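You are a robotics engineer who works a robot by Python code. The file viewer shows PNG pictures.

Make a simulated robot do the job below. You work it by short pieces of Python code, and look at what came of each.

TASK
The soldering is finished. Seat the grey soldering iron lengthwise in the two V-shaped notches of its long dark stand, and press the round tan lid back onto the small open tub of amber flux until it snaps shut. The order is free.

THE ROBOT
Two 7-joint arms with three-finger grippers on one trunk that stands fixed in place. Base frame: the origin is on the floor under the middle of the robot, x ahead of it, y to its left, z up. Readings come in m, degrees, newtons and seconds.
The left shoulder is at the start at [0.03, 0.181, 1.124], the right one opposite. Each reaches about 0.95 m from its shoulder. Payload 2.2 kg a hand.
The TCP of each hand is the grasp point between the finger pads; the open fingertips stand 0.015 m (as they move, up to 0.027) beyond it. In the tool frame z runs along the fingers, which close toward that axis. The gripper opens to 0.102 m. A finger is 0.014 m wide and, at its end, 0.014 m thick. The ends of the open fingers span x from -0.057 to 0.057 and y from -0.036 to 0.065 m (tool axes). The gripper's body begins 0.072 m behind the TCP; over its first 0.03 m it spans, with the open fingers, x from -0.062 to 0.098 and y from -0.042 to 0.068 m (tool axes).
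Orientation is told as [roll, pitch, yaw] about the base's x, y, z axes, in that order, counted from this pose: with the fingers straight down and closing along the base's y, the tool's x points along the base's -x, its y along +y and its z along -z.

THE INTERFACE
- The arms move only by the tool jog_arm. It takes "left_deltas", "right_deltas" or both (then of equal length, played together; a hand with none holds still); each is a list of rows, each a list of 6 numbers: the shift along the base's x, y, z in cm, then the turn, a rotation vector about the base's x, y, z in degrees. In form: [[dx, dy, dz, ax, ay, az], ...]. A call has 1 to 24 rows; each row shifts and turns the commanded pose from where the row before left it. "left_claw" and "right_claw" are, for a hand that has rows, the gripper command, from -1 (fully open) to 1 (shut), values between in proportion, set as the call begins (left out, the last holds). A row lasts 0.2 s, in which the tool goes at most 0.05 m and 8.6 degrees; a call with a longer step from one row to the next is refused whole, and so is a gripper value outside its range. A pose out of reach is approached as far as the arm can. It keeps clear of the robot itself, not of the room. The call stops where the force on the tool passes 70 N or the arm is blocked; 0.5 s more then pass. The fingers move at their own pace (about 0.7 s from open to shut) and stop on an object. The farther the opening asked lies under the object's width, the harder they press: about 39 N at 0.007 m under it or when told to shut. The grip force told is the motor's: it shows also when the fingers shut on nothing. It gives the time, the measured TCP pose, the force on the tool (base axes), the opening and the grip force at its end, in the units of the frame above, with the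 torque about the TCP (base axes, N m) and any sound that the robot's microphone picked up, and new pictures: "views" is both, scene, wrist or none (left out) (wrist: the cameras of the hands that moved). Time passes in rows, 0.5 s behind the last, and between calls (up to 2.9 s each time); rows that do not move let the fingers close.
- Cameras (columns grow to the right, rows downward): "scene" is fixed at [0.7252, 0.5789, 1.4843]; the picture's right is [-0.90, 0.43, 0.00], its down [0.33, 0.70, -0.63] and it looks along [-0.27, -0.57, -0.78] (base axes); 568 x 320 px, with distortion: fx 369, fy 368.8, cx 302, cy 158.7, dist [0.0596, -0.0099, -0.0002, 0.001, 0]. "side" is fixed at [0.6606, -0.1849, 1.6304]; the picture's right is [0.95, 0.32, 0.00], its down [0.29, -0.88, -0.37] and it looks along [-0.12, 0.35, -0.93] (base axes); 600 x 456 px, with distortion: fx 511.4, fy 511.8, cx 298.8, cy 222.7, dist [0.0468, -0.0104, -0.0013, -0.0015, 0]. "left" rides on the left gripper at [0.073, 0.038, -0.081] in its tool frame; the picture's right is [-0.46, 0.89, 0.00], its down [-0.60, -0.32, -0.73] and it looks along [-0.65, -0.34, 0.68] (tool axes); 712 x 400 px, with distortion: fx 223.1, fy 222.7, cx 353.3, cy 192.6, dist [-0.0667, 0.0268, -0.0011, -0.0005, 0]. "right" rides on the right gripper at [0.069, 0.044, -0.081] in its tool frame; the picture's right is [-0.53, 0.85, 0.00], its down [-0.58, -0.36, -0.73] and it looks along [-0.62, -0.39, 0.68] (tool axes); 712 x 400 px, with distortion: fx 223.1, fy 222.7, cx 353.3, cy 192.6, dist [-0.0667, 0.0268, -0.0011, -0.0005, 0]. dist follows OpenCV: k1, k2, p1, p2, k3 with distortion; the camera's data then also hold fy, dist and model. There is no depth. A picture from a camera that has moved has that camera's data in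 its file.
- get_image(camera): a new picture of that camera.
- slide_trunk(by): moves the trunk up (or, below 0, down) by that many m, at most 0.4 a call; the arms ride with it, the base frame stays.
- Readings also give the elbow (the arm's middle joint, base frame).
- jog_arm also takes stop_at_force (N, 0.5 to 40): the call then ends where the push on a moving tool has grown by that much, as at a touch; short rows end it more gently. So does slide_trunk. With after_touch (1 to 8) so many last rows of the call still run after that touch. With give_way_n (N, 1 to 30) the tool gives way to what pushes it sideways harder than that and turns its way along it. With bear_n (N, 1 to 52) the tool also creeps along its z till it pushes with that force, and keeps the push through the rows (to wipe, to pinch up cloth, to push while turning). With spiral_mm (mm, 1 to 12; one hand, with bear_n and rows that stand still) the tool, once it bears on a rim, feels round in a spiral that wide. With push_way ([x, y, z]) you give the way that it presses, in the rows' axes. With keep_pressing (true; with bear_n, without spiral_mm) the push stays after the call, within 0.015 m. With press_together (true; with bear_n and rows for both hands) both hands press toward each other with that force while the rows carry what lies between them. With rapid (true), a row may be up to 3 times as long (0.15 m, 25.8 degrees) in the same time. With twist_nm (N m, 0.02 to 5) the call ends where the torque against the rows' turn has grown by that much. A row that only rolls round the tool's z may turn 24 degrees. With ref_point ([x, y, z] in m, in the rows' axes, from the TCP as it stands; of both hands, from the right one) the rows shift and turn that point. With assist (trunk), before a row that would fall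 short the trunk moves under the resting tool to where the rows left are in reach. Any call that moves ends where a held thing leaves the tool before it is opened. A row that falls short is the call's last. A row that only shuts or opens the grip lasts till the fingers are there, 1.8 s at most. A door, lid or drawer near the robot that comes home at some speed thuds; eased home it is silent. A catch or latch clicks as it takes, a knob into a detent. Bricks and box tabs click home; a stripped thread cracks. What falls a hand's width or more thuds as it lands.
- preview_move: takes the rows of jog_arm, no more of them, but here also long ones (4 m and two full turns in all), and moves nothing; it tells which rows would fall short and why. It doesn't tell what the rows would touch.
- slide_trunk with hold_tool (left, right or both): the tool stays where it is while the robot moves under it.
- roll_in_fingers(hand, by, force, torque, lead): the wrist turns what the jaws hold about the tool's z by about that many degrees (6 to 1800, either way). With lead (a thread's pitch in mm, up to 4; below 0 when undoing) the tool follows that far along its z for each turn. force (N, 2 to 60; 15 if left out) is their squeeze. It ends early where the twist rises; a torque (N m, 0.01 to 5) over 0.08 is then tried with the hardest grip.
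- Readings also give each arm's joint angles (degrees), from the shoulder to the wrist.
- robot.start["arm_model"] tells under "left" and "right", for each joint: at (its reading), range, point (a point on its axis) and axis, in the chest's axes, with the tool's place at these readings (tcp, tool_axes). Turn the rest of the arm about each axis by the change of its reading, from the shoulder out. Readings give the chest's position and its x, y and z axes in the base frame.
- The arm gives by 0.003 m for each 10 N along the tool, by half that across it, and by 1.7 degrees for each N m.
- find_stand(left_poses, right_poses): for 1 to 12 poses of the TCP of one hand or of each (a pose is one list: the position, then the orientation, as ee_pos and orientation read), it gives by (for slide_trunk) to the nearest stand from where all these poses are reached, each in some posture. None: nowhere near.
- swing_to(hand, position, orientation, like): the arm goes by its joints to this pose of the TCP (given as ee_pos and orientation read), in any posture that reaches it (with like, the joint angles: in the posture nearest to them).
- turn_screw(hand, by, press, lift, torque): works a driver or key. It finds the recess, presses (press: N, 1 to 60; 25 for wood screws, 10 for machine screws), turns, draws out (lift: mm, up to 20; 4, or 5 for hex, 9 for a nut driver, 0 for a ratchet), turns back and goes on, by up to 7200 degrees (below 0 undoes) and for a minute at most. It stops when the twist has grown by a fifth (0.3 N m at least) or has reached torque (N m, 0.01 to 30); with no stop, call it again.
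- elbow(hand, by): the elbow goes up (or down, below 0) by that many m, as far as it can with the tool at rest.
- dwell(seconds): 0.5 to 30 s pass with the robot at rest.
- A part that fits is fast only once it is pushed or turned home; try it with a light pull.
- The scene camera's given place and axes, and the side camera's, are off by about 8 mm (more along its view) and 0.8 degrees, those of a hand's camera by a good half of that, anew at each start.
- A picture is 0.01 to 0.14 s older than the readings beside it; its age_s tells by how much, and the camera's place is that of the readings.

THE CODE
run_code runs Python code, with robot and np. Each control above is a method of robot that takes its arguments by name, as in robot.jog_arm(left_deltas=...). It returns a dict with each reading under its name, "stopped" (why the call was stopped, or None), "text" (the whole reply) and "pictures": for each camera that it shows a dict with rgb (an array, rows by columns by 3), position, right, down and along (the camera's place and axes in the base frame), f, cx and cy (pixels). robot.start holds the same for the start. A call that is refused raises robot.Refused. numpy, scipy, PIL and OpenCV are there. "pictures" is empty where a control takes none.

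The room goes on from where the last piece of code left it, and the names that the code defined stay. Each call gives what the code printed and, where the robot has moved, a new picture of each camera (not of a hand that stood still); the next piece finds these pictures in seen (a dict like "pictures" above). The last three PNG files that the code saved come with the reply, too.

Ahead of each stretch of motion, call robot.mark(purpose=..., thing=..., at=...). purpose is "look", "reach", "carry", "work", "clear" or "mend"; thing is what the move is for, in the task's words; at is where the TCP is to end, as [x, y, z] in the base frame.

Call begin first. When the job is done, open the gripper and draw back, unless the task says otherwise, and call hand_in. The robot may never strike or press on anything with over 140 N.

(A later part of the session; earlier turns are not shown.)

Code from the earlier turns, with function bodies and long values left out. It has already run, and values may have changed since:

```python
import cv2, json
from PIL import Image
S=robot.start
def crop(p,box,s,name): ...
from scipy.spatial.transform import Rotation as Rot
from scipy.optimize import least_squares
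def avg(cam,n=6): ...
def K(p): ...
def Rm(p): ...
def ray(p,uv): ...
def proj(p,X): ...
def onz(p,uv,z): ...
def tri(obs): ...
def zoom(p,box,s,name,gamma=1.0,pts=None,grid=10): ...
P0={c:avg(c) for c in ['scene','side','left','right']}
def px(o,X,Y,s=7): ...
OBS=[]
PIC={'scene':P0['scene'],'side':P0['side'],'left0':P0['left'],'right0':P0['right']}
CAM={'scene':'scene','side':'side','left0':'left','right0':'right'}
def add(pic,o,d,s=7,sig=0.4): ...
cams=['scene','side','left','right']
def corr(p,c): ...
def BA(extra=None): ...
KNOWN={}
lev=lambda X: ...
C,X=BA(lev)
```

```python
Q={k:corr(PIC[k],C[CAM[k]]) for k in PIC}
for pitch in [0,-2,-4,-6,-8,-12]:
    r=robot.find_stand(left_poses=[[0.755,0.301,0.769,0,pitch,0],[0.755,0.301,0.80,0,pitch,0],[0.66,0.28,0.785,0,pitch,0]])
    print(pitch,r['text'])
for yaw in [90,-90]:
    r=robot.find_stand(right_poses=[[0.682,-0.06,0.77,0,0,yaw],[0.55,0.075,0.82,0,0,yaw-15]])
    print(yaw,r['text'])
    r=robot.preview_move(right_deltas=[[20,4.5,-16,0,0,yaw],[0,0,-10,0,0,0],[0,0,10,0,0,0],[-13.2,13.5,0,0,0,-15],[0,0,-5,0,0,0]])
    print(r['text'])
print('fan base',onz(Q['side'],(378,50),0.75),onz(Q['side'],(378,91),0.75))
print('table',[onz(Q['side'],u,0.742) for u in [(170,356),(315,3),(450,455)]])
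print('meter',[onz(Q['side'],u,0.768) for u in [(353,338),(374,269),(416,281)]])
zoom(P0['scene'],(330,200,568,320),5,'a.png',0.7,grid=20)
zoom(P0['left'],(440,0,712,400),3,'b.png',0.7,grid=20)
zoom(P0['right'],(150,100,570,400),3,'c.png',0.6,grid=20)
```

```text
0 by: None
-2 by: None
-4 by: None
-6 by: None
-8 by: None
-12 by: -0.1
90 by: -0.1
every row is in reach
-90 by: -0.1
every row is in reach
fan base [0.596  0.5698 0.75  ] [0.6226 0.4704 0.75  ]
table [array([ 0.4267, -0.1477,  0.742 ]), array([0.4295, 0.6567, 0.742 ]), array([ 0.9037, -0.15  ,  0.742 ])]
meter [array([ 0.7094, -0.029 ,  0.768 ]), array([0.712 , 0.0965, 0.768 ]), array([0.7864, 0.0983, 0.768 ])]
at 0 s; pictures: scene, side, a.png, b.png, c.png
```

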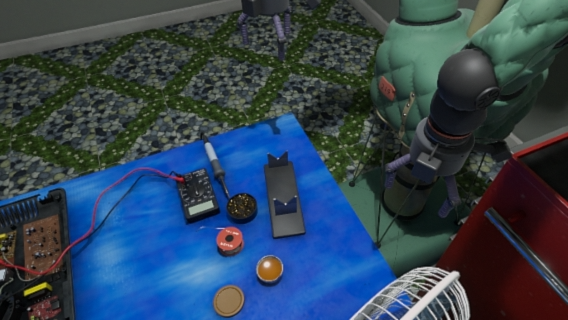

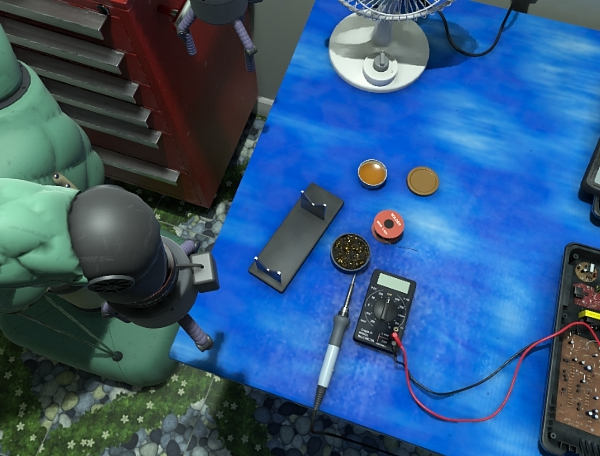

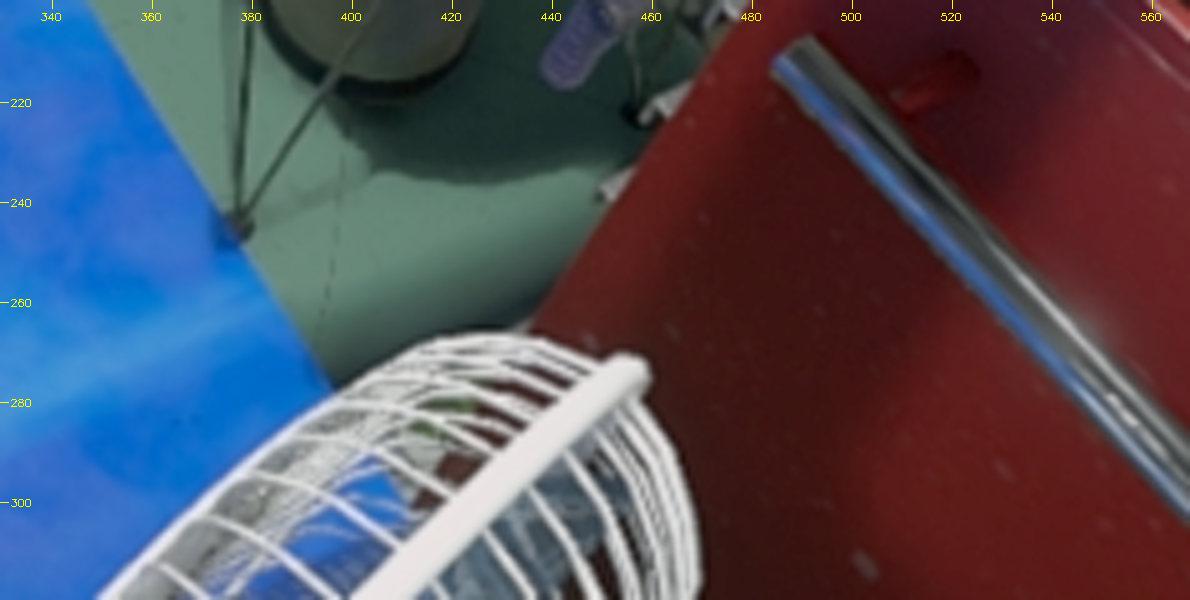

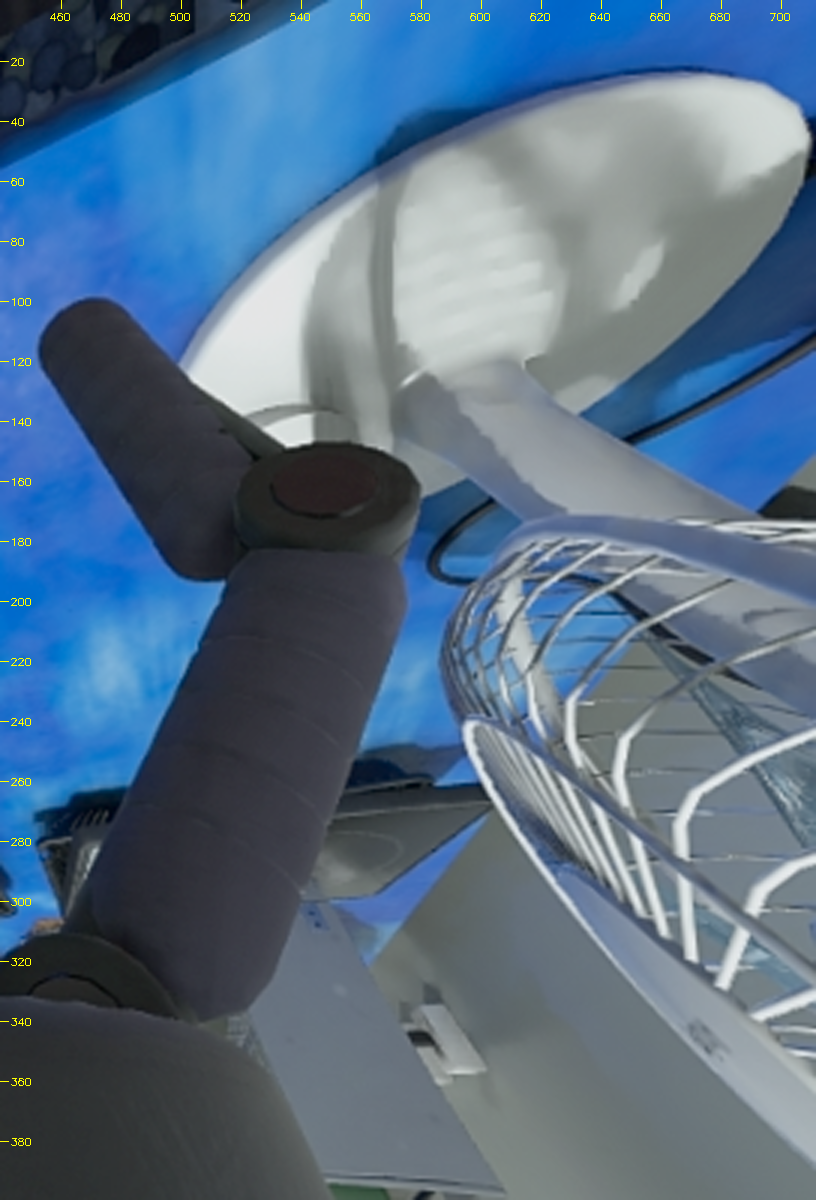

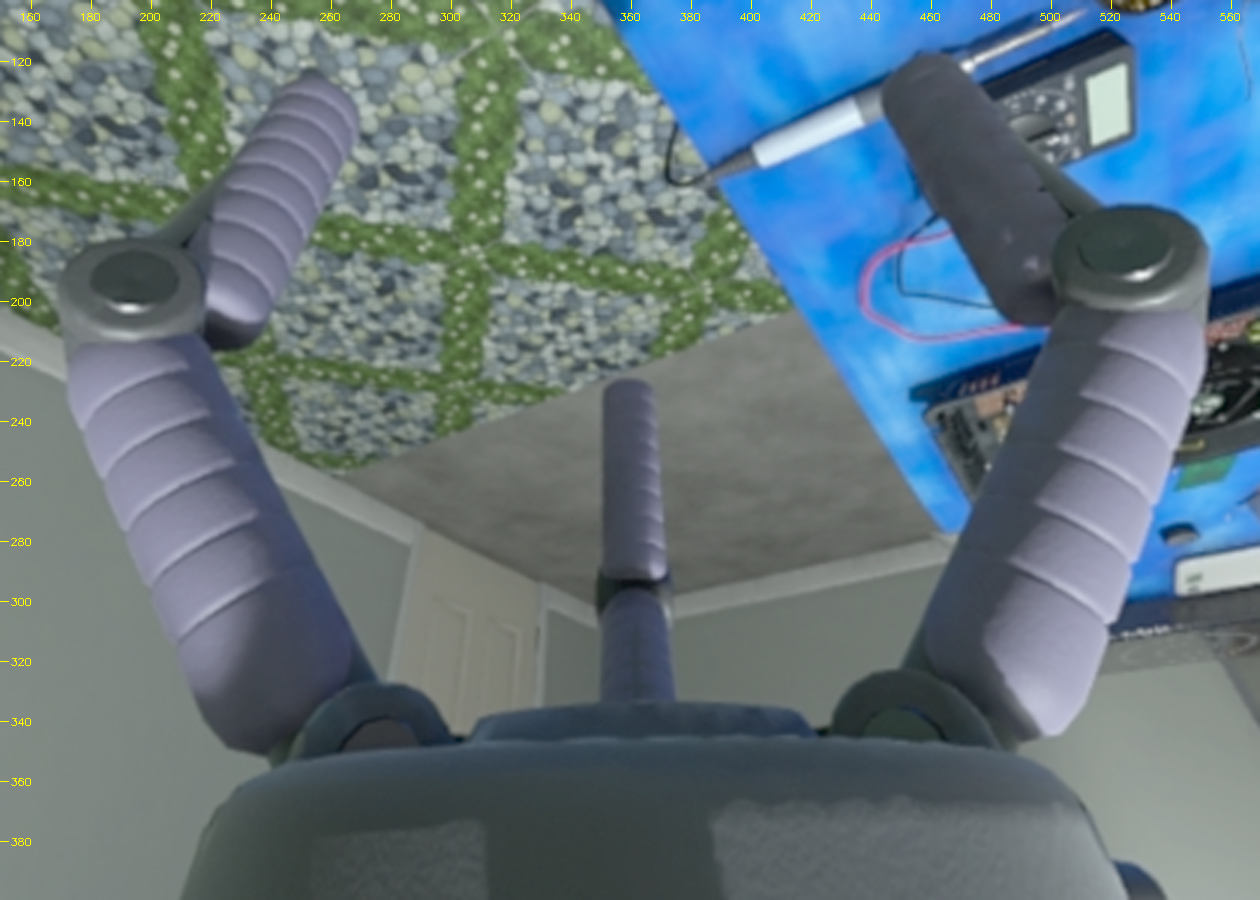

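```python
L0=np.array(S['left_ee_pos'])
for pitch in [0,-2,-4,-6,-8,-10,-12]:
    d=(np.array([0.755,0.301,0.80])-L0)*100
    r=robot.preview_move(left_deltas=[[*d,0,pitch,0],[0,0,-3.1,0,0,0]])
    print(pitch,r['text'])
for pitch in [-6,-8,-9,-10,-11]:
    r=robot.find_stand(left_poses=[[0.753,0.301,0.769,0,pitch,0]]); print(pitch,r['text'])
AM=S['arm_model']
def fk(h,q,all=False):
    m=AM[h];T=np.eye(4);pts=[]
    for i in range(7):
        a=np.array(m['axis'][i]);p=np.array(m['point'][i]);pts.append(T[:3,:3]@p+T[:3,3])
        R=Rot.from_rotvec(a/np.linalg.norm(a)*np.radians(q[i]-m['at'][i])).as_matrix();Ti=np.eye(4);Ti[:3,:3]=R;Ti[:3,3]=p-R@p;T=T@Ti
    tcp=T[:3,:3]@m['tcp']+T[:3,3]
    return tcp,T[:3,:3]@np.array(m['tool_axes']).T,np.array(pts)
best=0
for q3 in range(-26,40,2):
    for q4 in range(2,60,2):
        t,R,p=fk('left',[0,0,q3,q4,0,0,0]);d=np.linalg.norm(p[5]-p[1])
        if d>best:best=d;b=(q3,q4)
print(best,b)
```

```text
0 left hand would fall short: row 1, 2 (row 1: the arm is stretched; short by 0.016 m and 0.0 degrees; no clear posture reaches the last pose from here; it does with the tool turned by [21.0, -21.0, 0.0] degrees about the base axes; with assist the robot looks for a place from which the rows are in reach)
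-2 left hand would fall short: row 1, 2 (row 1: the arm is stretched; short by 0.007 m and 0.0 degrees; the last pose is in reach with the trunk moved by -0.1 m; with assist the robot looks for a place from which the rows are in reach)
-4 every row is in reach
-6 every row is in reach
-8 every row is in reach
-10 every row is in reach
-12 every row is in reach
-6 by: None
-8 by: None
-9 by: None
-10 by: None
-11 by: None
0.7260336967638445 (-12, 18)
at 0 s; pictures: scene, side
```

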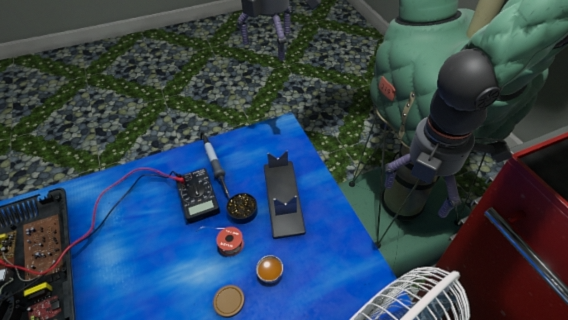

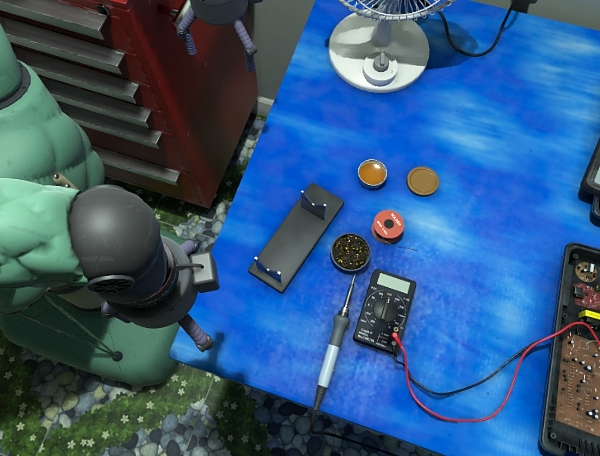

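```python
def circ(c,r,n=60):
    t=np.linspace(0,2*np.pi,n,endpoint=False);return np.c_[c[0]+r*np.cos(t),c[1]+r*np.sin(t),np.full(n,c[2])]
def dcirc(q,c,r,uv):
    pr=proj(q,circ(c,r,360)).astype(np.float32)
    return [cv2.pointPolygonTest(pr*100,(float(u*100),float(v*100)),True)/100 for u,v in uv]
E=[('side','top',[px((240,150),*a) for a in [(1170,210),(1275,114),(1392,218),(1285,316)]]),
('scene','top',[px((190,120),*a) for a in [(163,1275),(285,1153),(381,1250),(260,1376)]]),
('left0','top',[px((240,170),*a) for a in [(1178,398),(1285,332),(1363,378),(1255,441)]]),
('left0','bot',[px((240,170),*a) for a in [(1285,319),(1230,330)]]),
('right0','top',[px((512,0),*a) for a in [(1002,530),(1060,563),(1200,523),(1390,422),(1100,393),(1250,283),(1390,210)]]),
('right0','bot',[px((512,0),*a) for a in [(970,515),(1100,362),(1250,257),(1390,189)]])]
def f(x):
    r=[]
    for k,w,uv in E: r+=dcirc(Q[k],[x[0],x[1],x[2]-(x[4] if w=='bot' else 0)],x[3],uv)
    return r
s=least_squares(f,[.755,.301,.75,.03,.008],diff_step=1e-3,x_scale=.001);print(s.x,s.fun.round(1))
print('tub r',[np.linalg.norm(onz(Q['side'],px((240,150),*a),X['tub'][2])-X['tub']) for a in [(825,157),(925,61),(1030,157),(930,253)]])
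# stand base, spool base
print('stand base corner',tri([(Q['side'],px((240,150),293,993)),(Q['scene'],px((190,120),517,312)),(Q['right0'],px((360,0),637,428))]))
print('stand base corner',tri([(Q['side'],px((240,150),730,358)),(Q['scene'],px((190,120),584,822)),(Q['left0'],px((240,170),853,252))]))
for a,b in [((343,585),(417,612)),((266,872),(330,893)),((300,720),(380,745)),((375,405),(489,440)),((365,510),(437,535)),((470,240),(500,250))]:
    A=onz(Q['side'],px((280,260),*a),.754);B=onz(Q['side'],px((280,260),*b),.754);print((A+B)/2,np.linalg.norm(A-B))
for a in [(460,330),(508,170),(526,100)]: print(onz(Q['side'],px((280,260),*a),.758))
```

```text
[0.7546 0.301  0.7484 0.0304 0.0058] [ 0.6 -0.5 -0.3  0.3 -0.3 -0.5  0.2  0.3  0.7  0.3 -0.8 -1.   0.5  0.8
  0.1  0.3  0.6  0.7  0.1 -0.3 -0.4 -0.5  0.3 -0.3 -0.4]
tub r [np.float64(0.02776725270986449), np.float64(0.02907204256742825), np.float64(0.027434718854131863), np.float64(0.02873417480312161)]
stand base corner (array([0.5699, 0.0114, 0.7525]), [array([0.1, 0.5]), array([ 0.3, -0. ]), array([ 0.5, -0. ])])
stand base corner (array([0.6248, 0.2123, 0.7522]), [array([-0.1,  0.1]), array([ 0. , -0.1]), array([ 0.2, -0. ])])
[ 0.6827 -0.0475  0.754 ] 0.018641719930236715
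[ 0.683  -0.1153  0.754 ] 0.015490793675977237
[ 0.6826 -0.0801  0.754 ] 0.019591491840833208
[ 0.6828 -0.0034  0.754 ] 0.028800433339129673
[ 0.6824 -0.0288  0.754 ] 0.01819410409473319
[0.683 0.043 0.754] 0.007778413254045575
[0.6829 0.0196 0.758 ]
[0.6831 0.062  0.758 ]
[0.6825 0.0808 0.758 ]
at 0 s; pictures: none, as the robot has not moved
```

```python
ST=dict(S)
def upd(r,show=True):
    global LAST
    LAST=r
    for k,v in r.items():
        if k!='pictures': ST[k]=v
    if show: print(r['text'])
    return r
def ori(o): return Rot.from_euler('xyz',o,degrees=True)
def path(h,pts,o=None,step=0.035,astep=7,n=None):
    p0=np.array(ST[h+'_ee_pos']);P=np.vstack([p0]+[np.array(p,float) for p in pts])
    for _ in range(3):   # round the corners
        if len(P)>2:
            N=[P[0]]
            for i in range(1,len(P)-1):
                a=P[i-1]-P[i];b=P[i+1]-P[i];d=min(np.linalg.norm(a),np.linalg.norm(b))*.3
                N+=[P[i]+a/np.linalg.norm(a)*d,P[i]+b/np.linalg.norm(b)*d]
            P=np.array(N+[P[-1]])
    s=np.r_[0,np.cumsum(np.linalg.norm(np.diff(P,axis=0),axis=1))]
    rv=np.zeros(3) if o is None else (ori(o)*ori(ST[h+'_orientation']).inv()).as_rotvec(degrees=True)
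    if n is None: n=int(np.ceil(1.4*max(s[-1]/step,np.linalg.norm(rv)/astep,1)))
    t=np.linspace(0,1,n+1);u=.3*t+.7*(3*t*t-2*t**3)
    W=np.array([np.interp(u*s[-1],s,P[:,i]) for i in range(3)]).T
    return np.c_[np.diff(W,axis=0)*100,np.outer(np.diff(u),rv)].tolist()
def jog(h,rows,w=None,**k):
    a={h+'_deltas':rows}
    if w is not None: a[h+'_claw']=float(1-2*w/0.102)
    return upd(robot.jog_arm(**a,**k))
tgt=[0.677,-0.052,0.835]
rows=path('right',[tgt],[0,0,30])
print(robot.preview_move(right_deltas=rows)['text'])
robot.mark(purpose='reach',thing='grey soldering iron',at=tgt)
jog('right',rows,w=0.066)
PIC['right1']=avg('right',4);CAM['right1']='right'
zoom(PIC['right1'],(180,0,712,260),3,'a.png',0.7,grid=20)
```

```text
every row is in reach
time: 3.7
left_ee_pos: [0.3709, 0.3287, 0.9645]
left_orientation: [-0.2, 0.1, 0.1]
left_force: [0.1, 0.8, -0.3]
left_moment: [0.01, -0.01, 0.02]
left_grip_width: 0.1
left_grip_force: 0.0
left_joint angles: [18.4, 2.4, 15.2, 121.5, -31.3, 38.7, 5.8]
left_elbow: [0.1258, 0.329, 1.4453]
right_ee_pos: [0.676, -0.0521, 0.8357]
right_orientation: [0.1, -0.1, 30.1]
right_force: [-0.2, 0.0, 0.0]
right_moment: [-0.01, 0.01, -0.01]
right_grip_width: 0.0635
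right_grip_force: 0.0
right_joint angles: [-8.9, 61.3, 17.8, 49.0, -23.5, 57.1, -7.3]
right_elbow: [0.383, -0.1597, 1.2251]
right joints allow a turn about the tool's z of: [180.0, -160.0]
trunk travel left (down, up): [-0.208, 0.332]
chest position: [0.0038, 0.0003, 1.1219]
chest axes: [[1.0, 0.0, -0.0032], [0.0, 1.0, -0.001], [0.0032, 0.001, 1.0]]
at 4 s; pictures: scene, right, side, a.png
```

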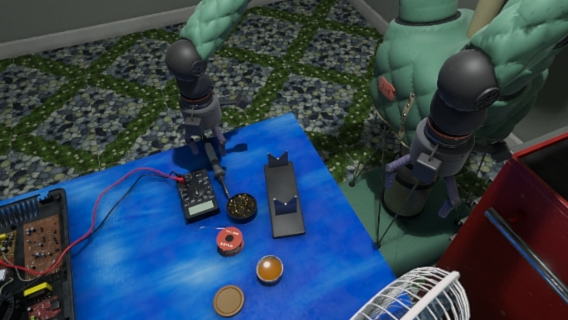

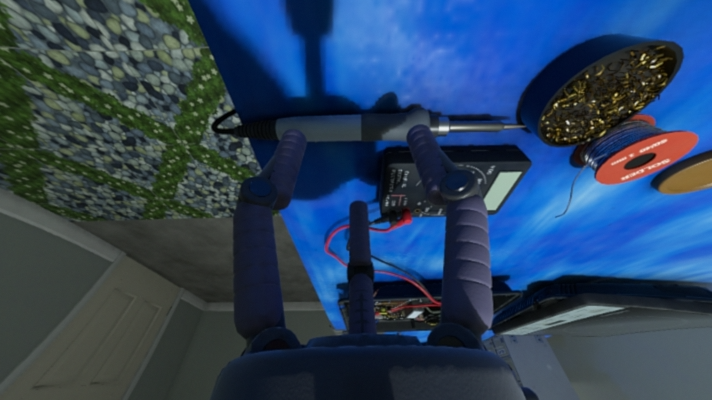

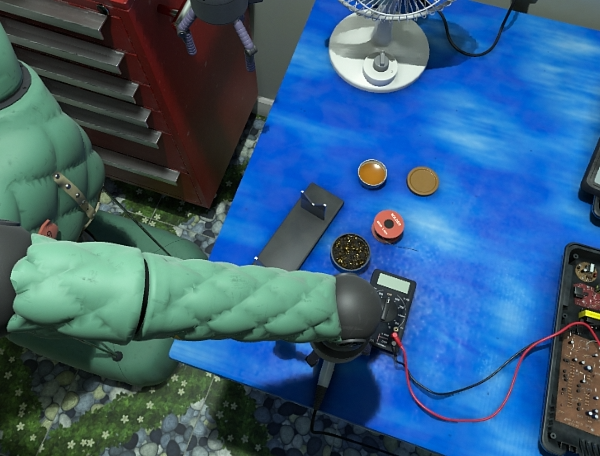

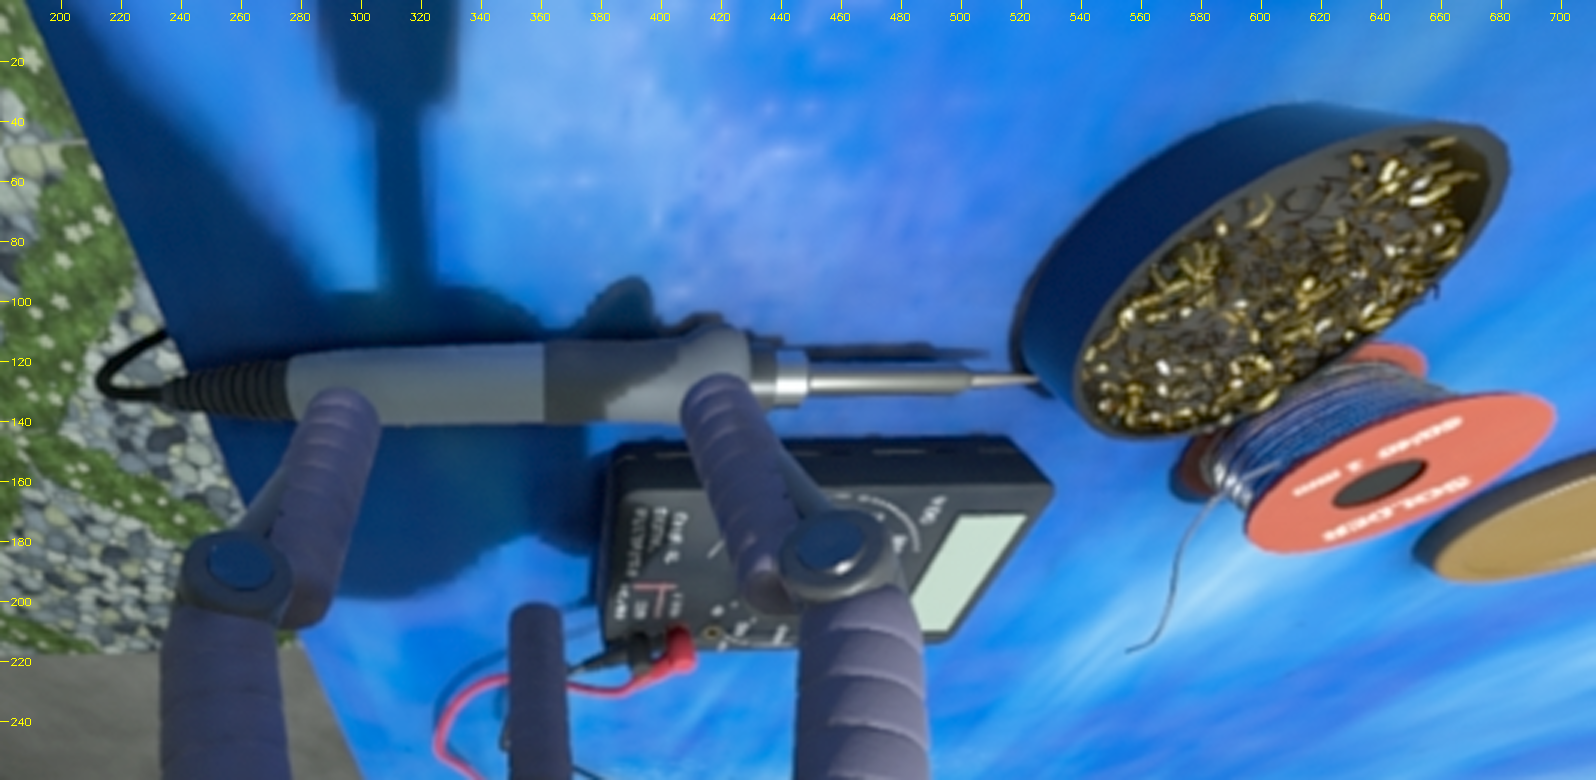

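```python
add('right1',(180,0),dict(hub=(1379,483),dmm=(957,515),dmp=(1027,514),dpp=(945,621)),s=3,sig=.5)
add('right1',(180,0),dict(tip=(1040,379),end=(165,396)),s=3,sig=1.2)
OBS[:]=[o for o in OBS if not(o[1] in('wf','wr') and o[0] in ('scene','left0'))]
add('right1',(180,0),dict(wf=(544,382),wr=(292,388)),s=3,sig=1)
C,X=BA(lev)
Q={k:corr(PIC[k],C[CAM[k]]) for k in PIC}
zoom(PIC['right1'],(220,100,520,370),4,'a.png',0.55,grid=20)
```

```text
cost 56.74230434849836 n 69
scene [  2.8401  -2.3804 -10.3038] [ 0.3215 -0.3509 -0.6564]
side [1.0736 3.0202 6.7752] [-0.0391  0.1522  0.2439]
left [-2.8419  4.0712  4.0189] [-0.2227 -0.2981 -0.1536]
right [-1.5084 -4.8848 -5.1413] [0.136  0.1107 0.0148]
Bm [0.5137 0.0391 0.8145] [1.5 1.5 2.6] [('side', [-0.0, 0.0]), ('scene', [-0.0, 0.2]), ('left0', [0.3, 0.2]), ('right0', [-0.1, -0.1])]
Bp [0.5581 0.0271 0.8145] [1.6 1.5 2.6] [('side', [-0.0, 0.0]), ('scene', [-0.0, -0.1]), ('left0', [-0.1, 0.3]), ('right0', [0.1, -0.0])]
Bv [0.5359 0.0328 0.79  ] [1.5 1.5 2.7] [('side', [0.2, 0.2]), ('scene', [0.0, -0.1]), ('left0', [-0.1, 0.1]), ('right0', [0.0, -0.2])]
Fm [0.5504 0.1741 0.8245] [1.5 1.5 2.5] [('side', [0.0, -0.0]), ('scene', [0.0, -0.2]), ('left0', [0.2, -0.0])]
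Fp [0.5945 0.1621 0.8245] [1.5 1.5 2.5] [('side', [0.0, -0.0]), ('scene', [0.2, 0.1]), ('left0', [0.0, 0.3]), ('right0', [-0.1, -0.0])]
Fv [0.5728 0.1679 0.7997] [1.5 1.5 2.6] [('side', [0.1, -0.1]), ('scene', [-0.1, -0.1]), ('left0', [-0.0, -0.2])]
dmm [0.7177 0.0716 0.7735] [1.7 1.6 2.7] [('side', [-0.1, 0.1]), ('scene', [-0.5, -0.2]), ('right0', [0.4, 0.6]), ('right1', [0.1, -0.7])]
dmp [0.7183 0.0925 0.7735] [1.7 1.6 2.6] [('side', [0.1, -0.2]), ('scene', [-0.1, 0.2]), ('right0', [0.1, 0.0]), ('right1', [-0.4, -0.5])]
dpm [0.7717 0.0704 0.7735] [1.9 1.7 2.7] [('side', [0.0, 0.2]), ('right0', [0.1, -0.1])]
dpp [0.7708 0.0912 0.7734] [1.9 1.6 2.6] [('side', [-0.2, 0.1]), ('right0', [-0.6, -0.8]), ('right1', [0.5, 1.5])]
end [ 0.6795 -0.152   0.7571] [2.4 2.1 3.7] [('side', [0.1, -0.3]), ('right0', [-0.6, 1.5]), ('right1', [0.4, -0.7])]
hub [0.7094 0.1835 0.7762] [1.6 1.6 2.5] [('side', [-0.3, -0.1]), ('scene', [0.4, 0.0]), ('left0', [-0.2, -0.2]), ('right0', [0.3, 0.2]), ('right1', [-0.2, 0.2])]
lid [0.7501 0.2987 0.7534] [1.8 1.8 2.9] [('side', [0.0, -0.0]), ('scene', [0.0, 0.1]), ('left0', [-0.3, 0.1])]
tip [0.6778 0.0788 0.7669] [2.  2.1 3.4] [('side', [-0.1, -0.4]), ('right0', [0.3, 0.4]), ('right1', [-0.3, -0.3])]
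tub [0.6554 0.2778 0.7683] [1.6 1.7 2.8] [('side', [0.1, -0.1]), ('scene', [0.0, -0.0]), ('left0', [-0.2, -0.1])]
wf [ 0.6786 -0.0486  0.7609] [2.5 1.7 4.1] [('side', [0.2, -0.2]), ('right0', [-0.2, 0.2]), ('right1', [0.0, -0.1])]
wr [ 0.6788 -0.1159  0.759 ] [2.4 1.9 3.8] [('side', [-0.3, -0.0]), ('right0', [-0.4, -0.4]), ('right1', [0.1, 0.3])]
at 4 s; pictures: a.png
```

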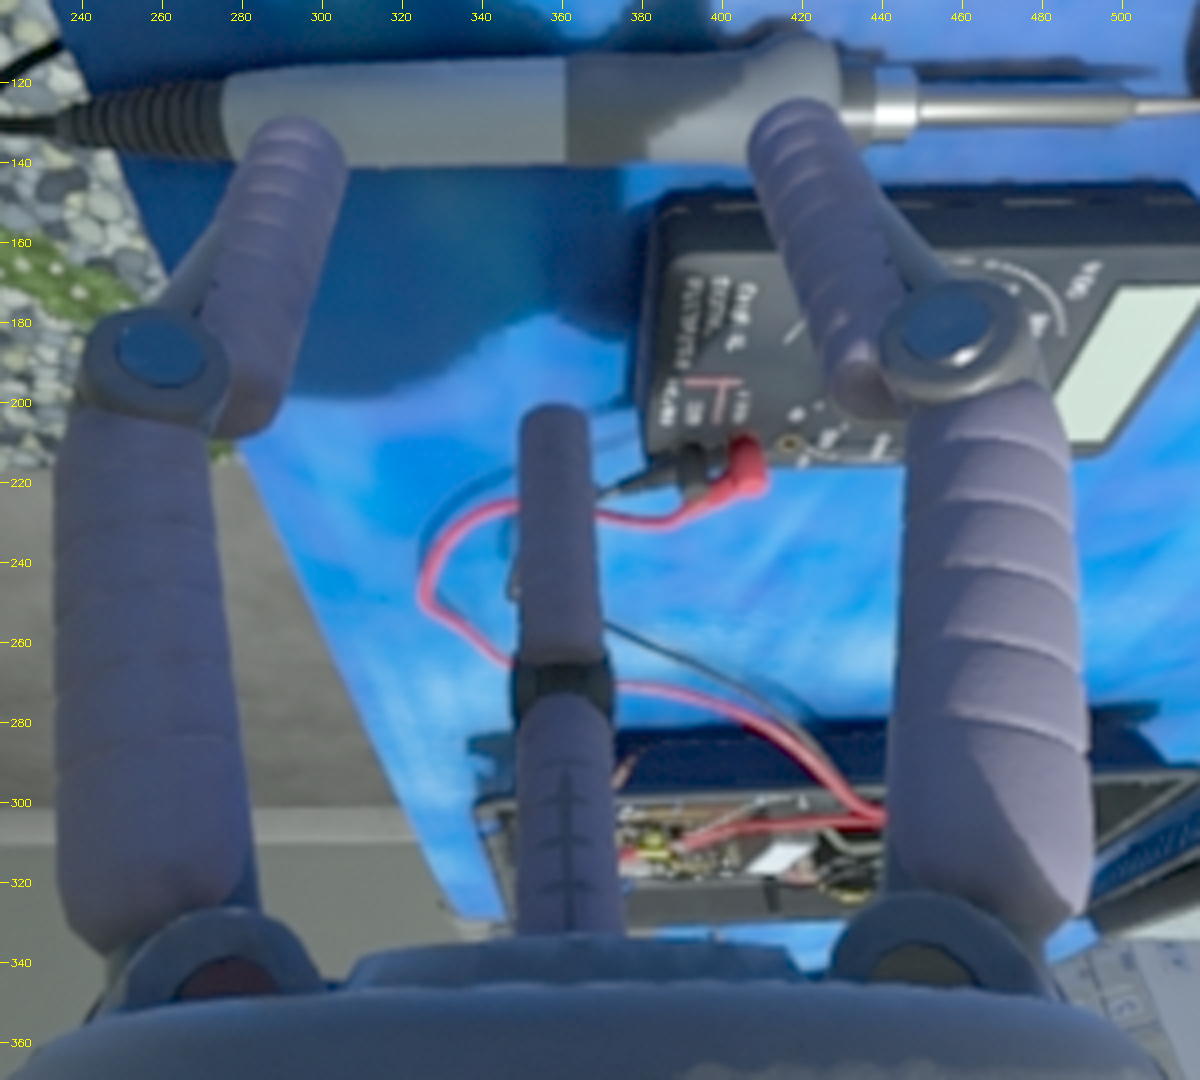

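```python
T0=np.diag([-1.,1,-1])
def toolR(o): return ori(o).as_matrix()@T0
POSE={'right0':(np.array(S['right_ee_pos']),S['right_orientation'],0.0995),'left0':(np.array(S['left_ee_pos']),S['left_orientation'],0.1),'right1':(np.array(ST['right_ee_pos']),ST['right_orientation'],0.0635)}
def fingerpts(k,q,zt,w=None):
    p,o,w0=POSE[k];w=w or w0;R=toolR(o);out=[]
    cam=R.T@(q['position']-p)
    for a in np.radians([90,210,330]):
        c=np.array([np.cos(a),np.sin(a),0])*(w/2+.007)
        v=c-cam;n=np.array([-v[1],v[0],0]);n/=np.linalg.norm(n)
        for z in np.arange(zt-.045,zt-.006,.004):
            out+=[c+n*.007+[0,0,z],c-n*.007+[0,0,z]]
        e=c+[0,0,zt-.007];v=e-cam;m=np.cross(v,n);m/=np.linalg.norm(m);m*=np.sign(m[2])
        for t in np.linspace(0,np.pi,9): out.append(e+.007*(n*np.cos(t)+m*np.sin(t)))
    return proj(q,np.array(out)@R.T+p)
for k in POSE: print(k,toolR(POSE[k][1]).T@(PIC[k]['position']-POSE[k][0]),toolR(POSE[k][1]).T@(Q[k]['position']-POSE[k][0]))
zoom(PIC['right1'],(220,100,520,300),4,'a.png',0.55,grid=20,pts=fingerpts('right1',Q['right1'],0.025))
zoom(PIC['right0'],(190,100,540,320),4,'b.png',0.55,grid=20,pts=fingerpts('right0',Q['right0'],0.016))
zoom(PIC['left0'],(150,70,560,300),3,'c.png',0.55,grid=20,pts=fingerpts('left0',Q['left0'],0.016))
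```

```text
right0 [ 0.069   0.045  -0.0824] [ 0.0758  0.0475 -0.0823]
left0 [ 0.0727  0.0382 -0.0817] [ 0.0689  0.033  -0.082 ]
right1 [ 0.0697  0.0425 -0.0822] [ 0.0765  0.045  -0.0822]
at 4 s; pictures: a.png, b.png, c.png
```

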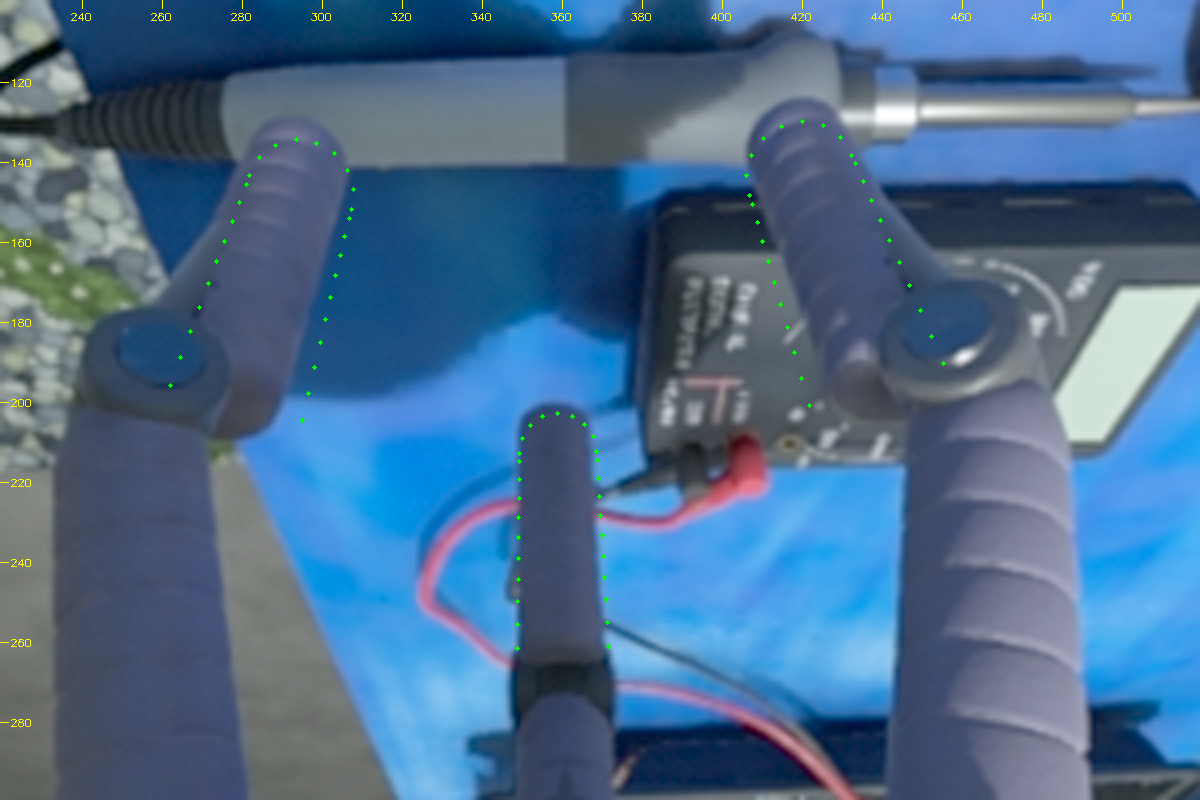

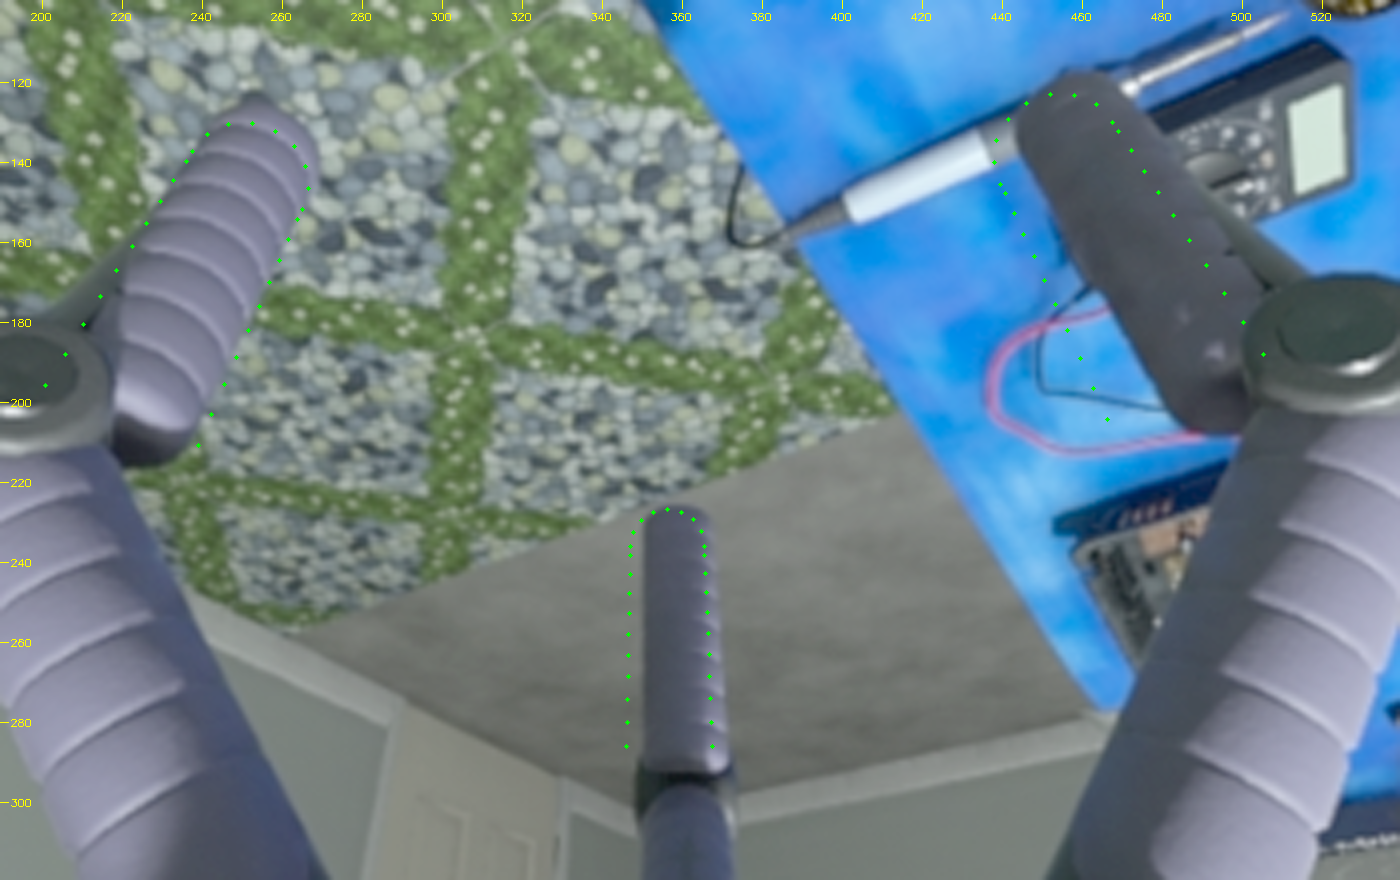

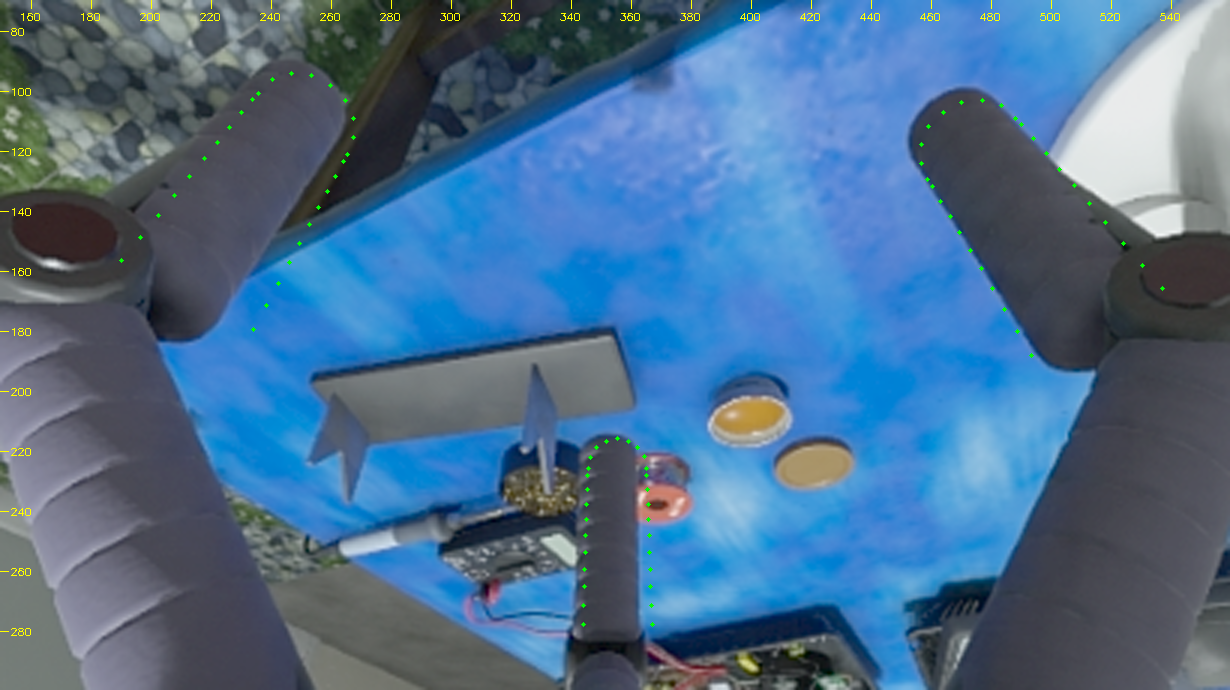

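```python
tgt=[0.6735,-0.052,0.7775]
robot.mark(purpose='reach',thing='grey soldering iron',at=tgt)
r=jog('right',path('right',[tgt],[0,0,30],n=6),stop_at_force=6)
if not r['stopped']:
    r=jog('right',[[0]*6],w=0.018)
PIC['right2']=avg('right',4);CAM['right2']='right'
POSE['right2']=(np.array(ST['right_ee_pos']),ST['right_orientation'],ST['right_grip_width'])
zoom(PIC['right2'],(120,80,680,300),3,'a.png',0.6,grid=20)
```

```text
time: 6.5
left_ee_pos: [0.371, 0.3287, 0.9645]
left_orientation: [-0.2, 0.1, 0.1]
left_force: [1.0, -0.4, -0.4]
left_moment: [-0.04, 0.02, 0.01]
left_grip_width: 0.1
left_grip_force: 0.0
left_joint angles: [18.4, 2.3, 15.2, 121.5, -31.3, 38.7, 5.8]
left_elbow: [0.1233, 0.3321, 1.4439]
right_ee_pos: [0.6725, -0.0532, 0.7793]
right_orientation: [0.1, 0.0, 30.1]
right_force: [-0.2, 0.5, 0.1]
right_moment: [0.01, -0.01, -0.03]
right_grip_width: 0.0635
right_grip_force: 0.1
right_joint angles: [-7.2, 66.7, 18.5, 46.5, -24.7, 53.5, -7.1]
right_elbow: [0.3902, -0.1571, 1.1894]
right joints allow a turn about the tool's z of: [180.0, -160.0]
trunk travel left (down, up): [-0.208, 0.332]
chest position: [0.004, 0.0003, 1.1219]
chest axes: [[1.0, 0.0, -0.0033], [0.0, 1.0, -0.001], [0.0033, 0.001, 1.0]]
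time: 7.8
left_ee_pos: [0.371, 0.3287, 0.9645]
left_orientation: [-0.2, 0.1, 0.1]
left_force: [1.4, 0.4, -0.3]
left_mean force: [0.11, 0.26, 0.05]
left_moment: [0.0, -0.03, -0.01]
left_grip_width: 0.1
left_grip_force: 0.1
left_joint angles: [18.4, 2.4, 15.2, 121.5, -31.3, 38.7, 5.8]
left_elbow: [0.1259, 0.3335, 1.4439]
right_ee_pos: [0.6741, -0.052, 0.7798]
right_orientation: [0.1, 0.1, 30.0]
right_force: [0.4, -0.3, 1.3]
right_mean force: [0.36, -0.47, 0.5]
right_moment: [-0.04, -0.04, -0.01]
right_grip_width: 0.0272
right_grip_force: 38.3
right_joint angles: [-7.2, 66.9, 18.4, 46.3, -24.8, 53.7, -7.0]
right_elbow: [0.3854, -0.1572, 1.1894]
right joints allow a turn about the tool's z of: [180.0, -160.0]
trunk travel left (down, up): [-0.208, 0.332]
chest position: [0.0039, 0.0003, 1.1219]
chest axes: [[1.0, 0.0, -0.0032], [0.0, 1.0, -0.001], [0.0032, 0.001, 1.0]]
at 8 s; pictures: scene, right, side, a.png
```

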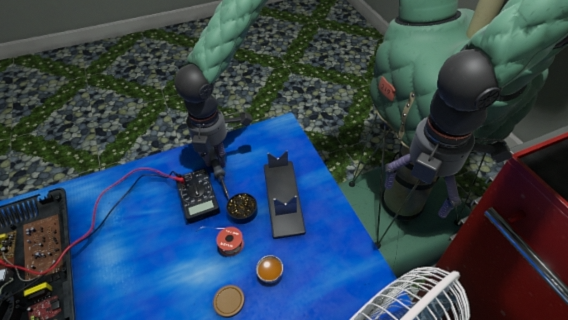

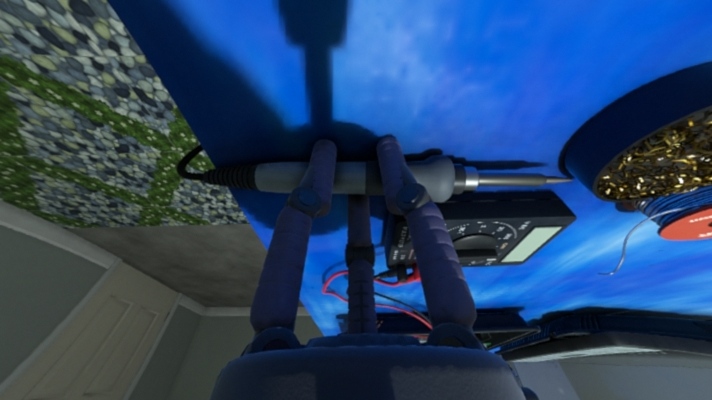

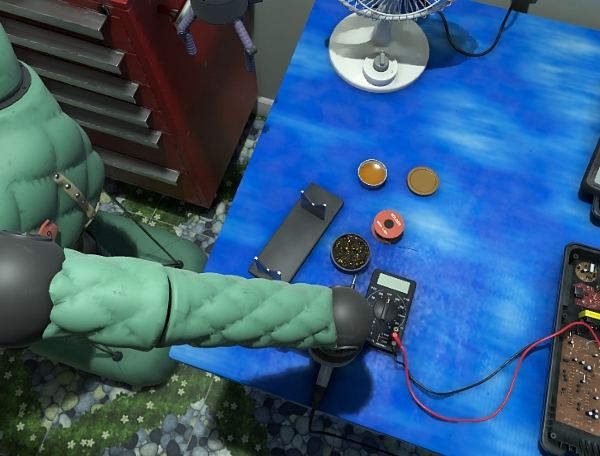

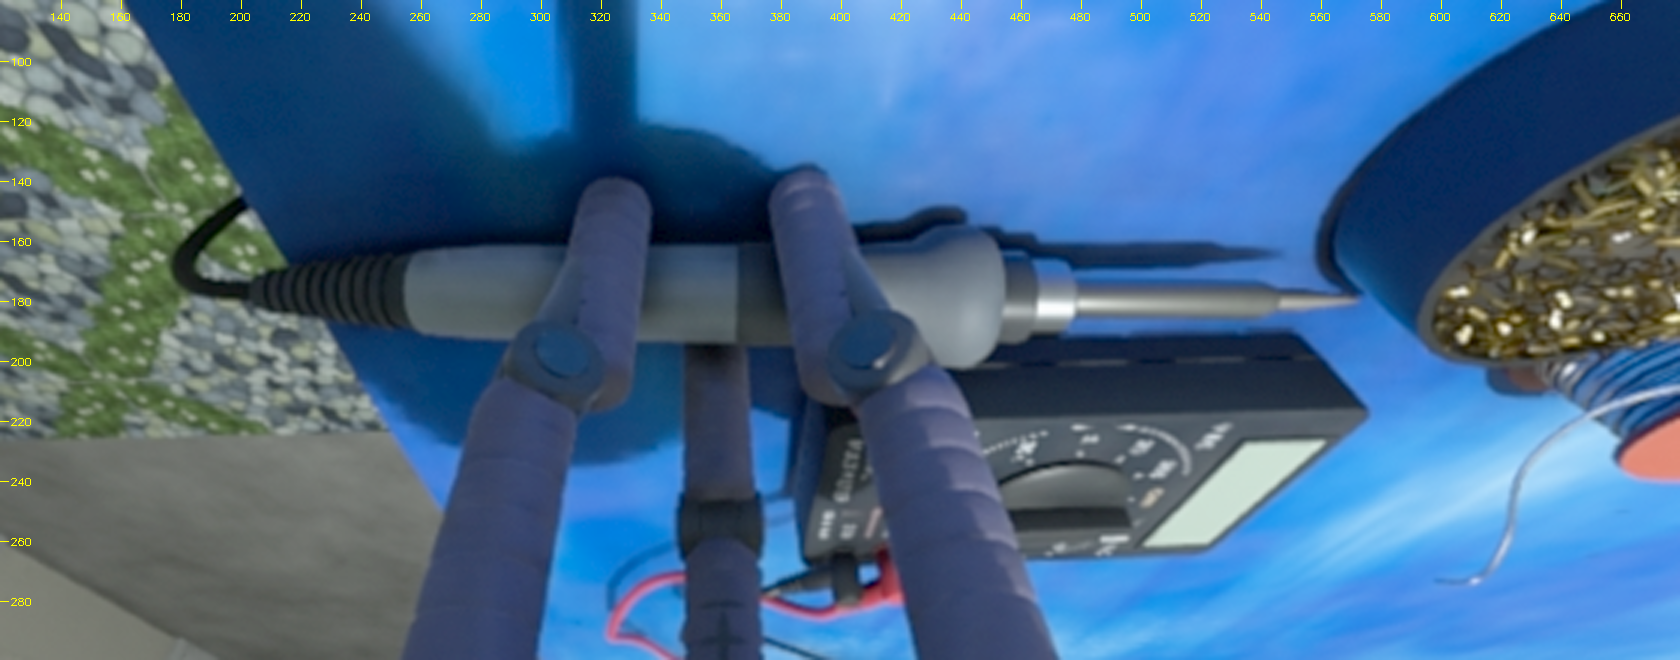

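```python
add('right2',(120,80),dict(dmm=(1240,439),dmp=(1328,440),dpp=(1207,546),dpm=(1140,546)),s=3,sig=.7)
u=X['Fv']-X['Bv'];u[2]=0;u/=np.linalg.norm(u);nn=np.array([u[1],-u[0],0]);yaw=np.degrees(np.arctan2(-u[0],u[1]))
Rp=Rot.from_rotvec(nn*np.radians(-1.7))*Rot.from_euler('z',30+yaw,degrees=True);OP=Rp.as_euler('xyz',degrees=True)
tgt=X['Bv']+0.047*u-0.0055*nn;tgt[2]=0.862
p=np.array(ST['right_ee_pos'])
rows=path('right',[[p[0]-.003,p[1]-.003,0.875],[tgt[0],tgt[1],0.882],tgt],OP,step=0.025)
print(tgt,OP,len(rows),robot.preview_move(right_deltas=rows)['text'])
robot.mark(purpose='carry',thing='grey soldering iron',at=tgt.tolist())
r=jog('right',rows)
PIC['right3']=avg('right',4);CAM['right3']='right'
POSE['right3']=(np.array(ST['right_ee_pos']),ST['right_orientation'],ST['right_grip_width'])
zoom(PIC['right3'],(160,60,620,260),4,'a.png',0.6,grid=20)
zoom(avg('scene',3),(220,80,350,250),6,'b.png',0.7)
```

```text
[0.543  0.0796 0.862 ] [-1.4724  0.8499 14.7371] 16 every row is in reach
time: 12.2
left_ee_pos: [0.371, 0.3288, 0.9645]
left_orientation: [-0.2, 0.1, 0.1]
left_force: [-0.2, -0.3, 0.3]
left_moment: [-0.02, 0.01, 0.0]
left_grip_width: 0.1
left_grip_force: 0.0
left_joint angles: [18.3, 2.4, 15.2, 121.4, -31.3, 38.7, 6.0]
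left_elbow: [0.1272, 0.3328, 1.4467]
right_ee_pos: [0.5434, 0.0806, 0.8604]
right_orientation: [-1.7, 0.8, 14.8]
right_force: [0.0, -0.3, -0.9]
right_moment: [0.0, -0.03, 0.01]
right_grip_width: 0.0272
right_grip_force: 38.9
right_joint angles: [-25.2, 46.6, 30.7, 65.9, -26.1, 49.8, 29.6]
right_elbow: [0.3255, -0.0946, 1.2969]
right joints allow a turn about the tool's z of: [140.0, -200.0]
trunk travel left (down, up): [-0.208, 0.332]
chest position: [0.0035, 0.0008, 1.1219]
chest axes: [[1.0, 0.0, -0.003], [0.0, 1.0, -0.0014], [0.003, 0.0014, 1.0]]
at 12 s; pictures: scene, right, side, a.png, b.png
```

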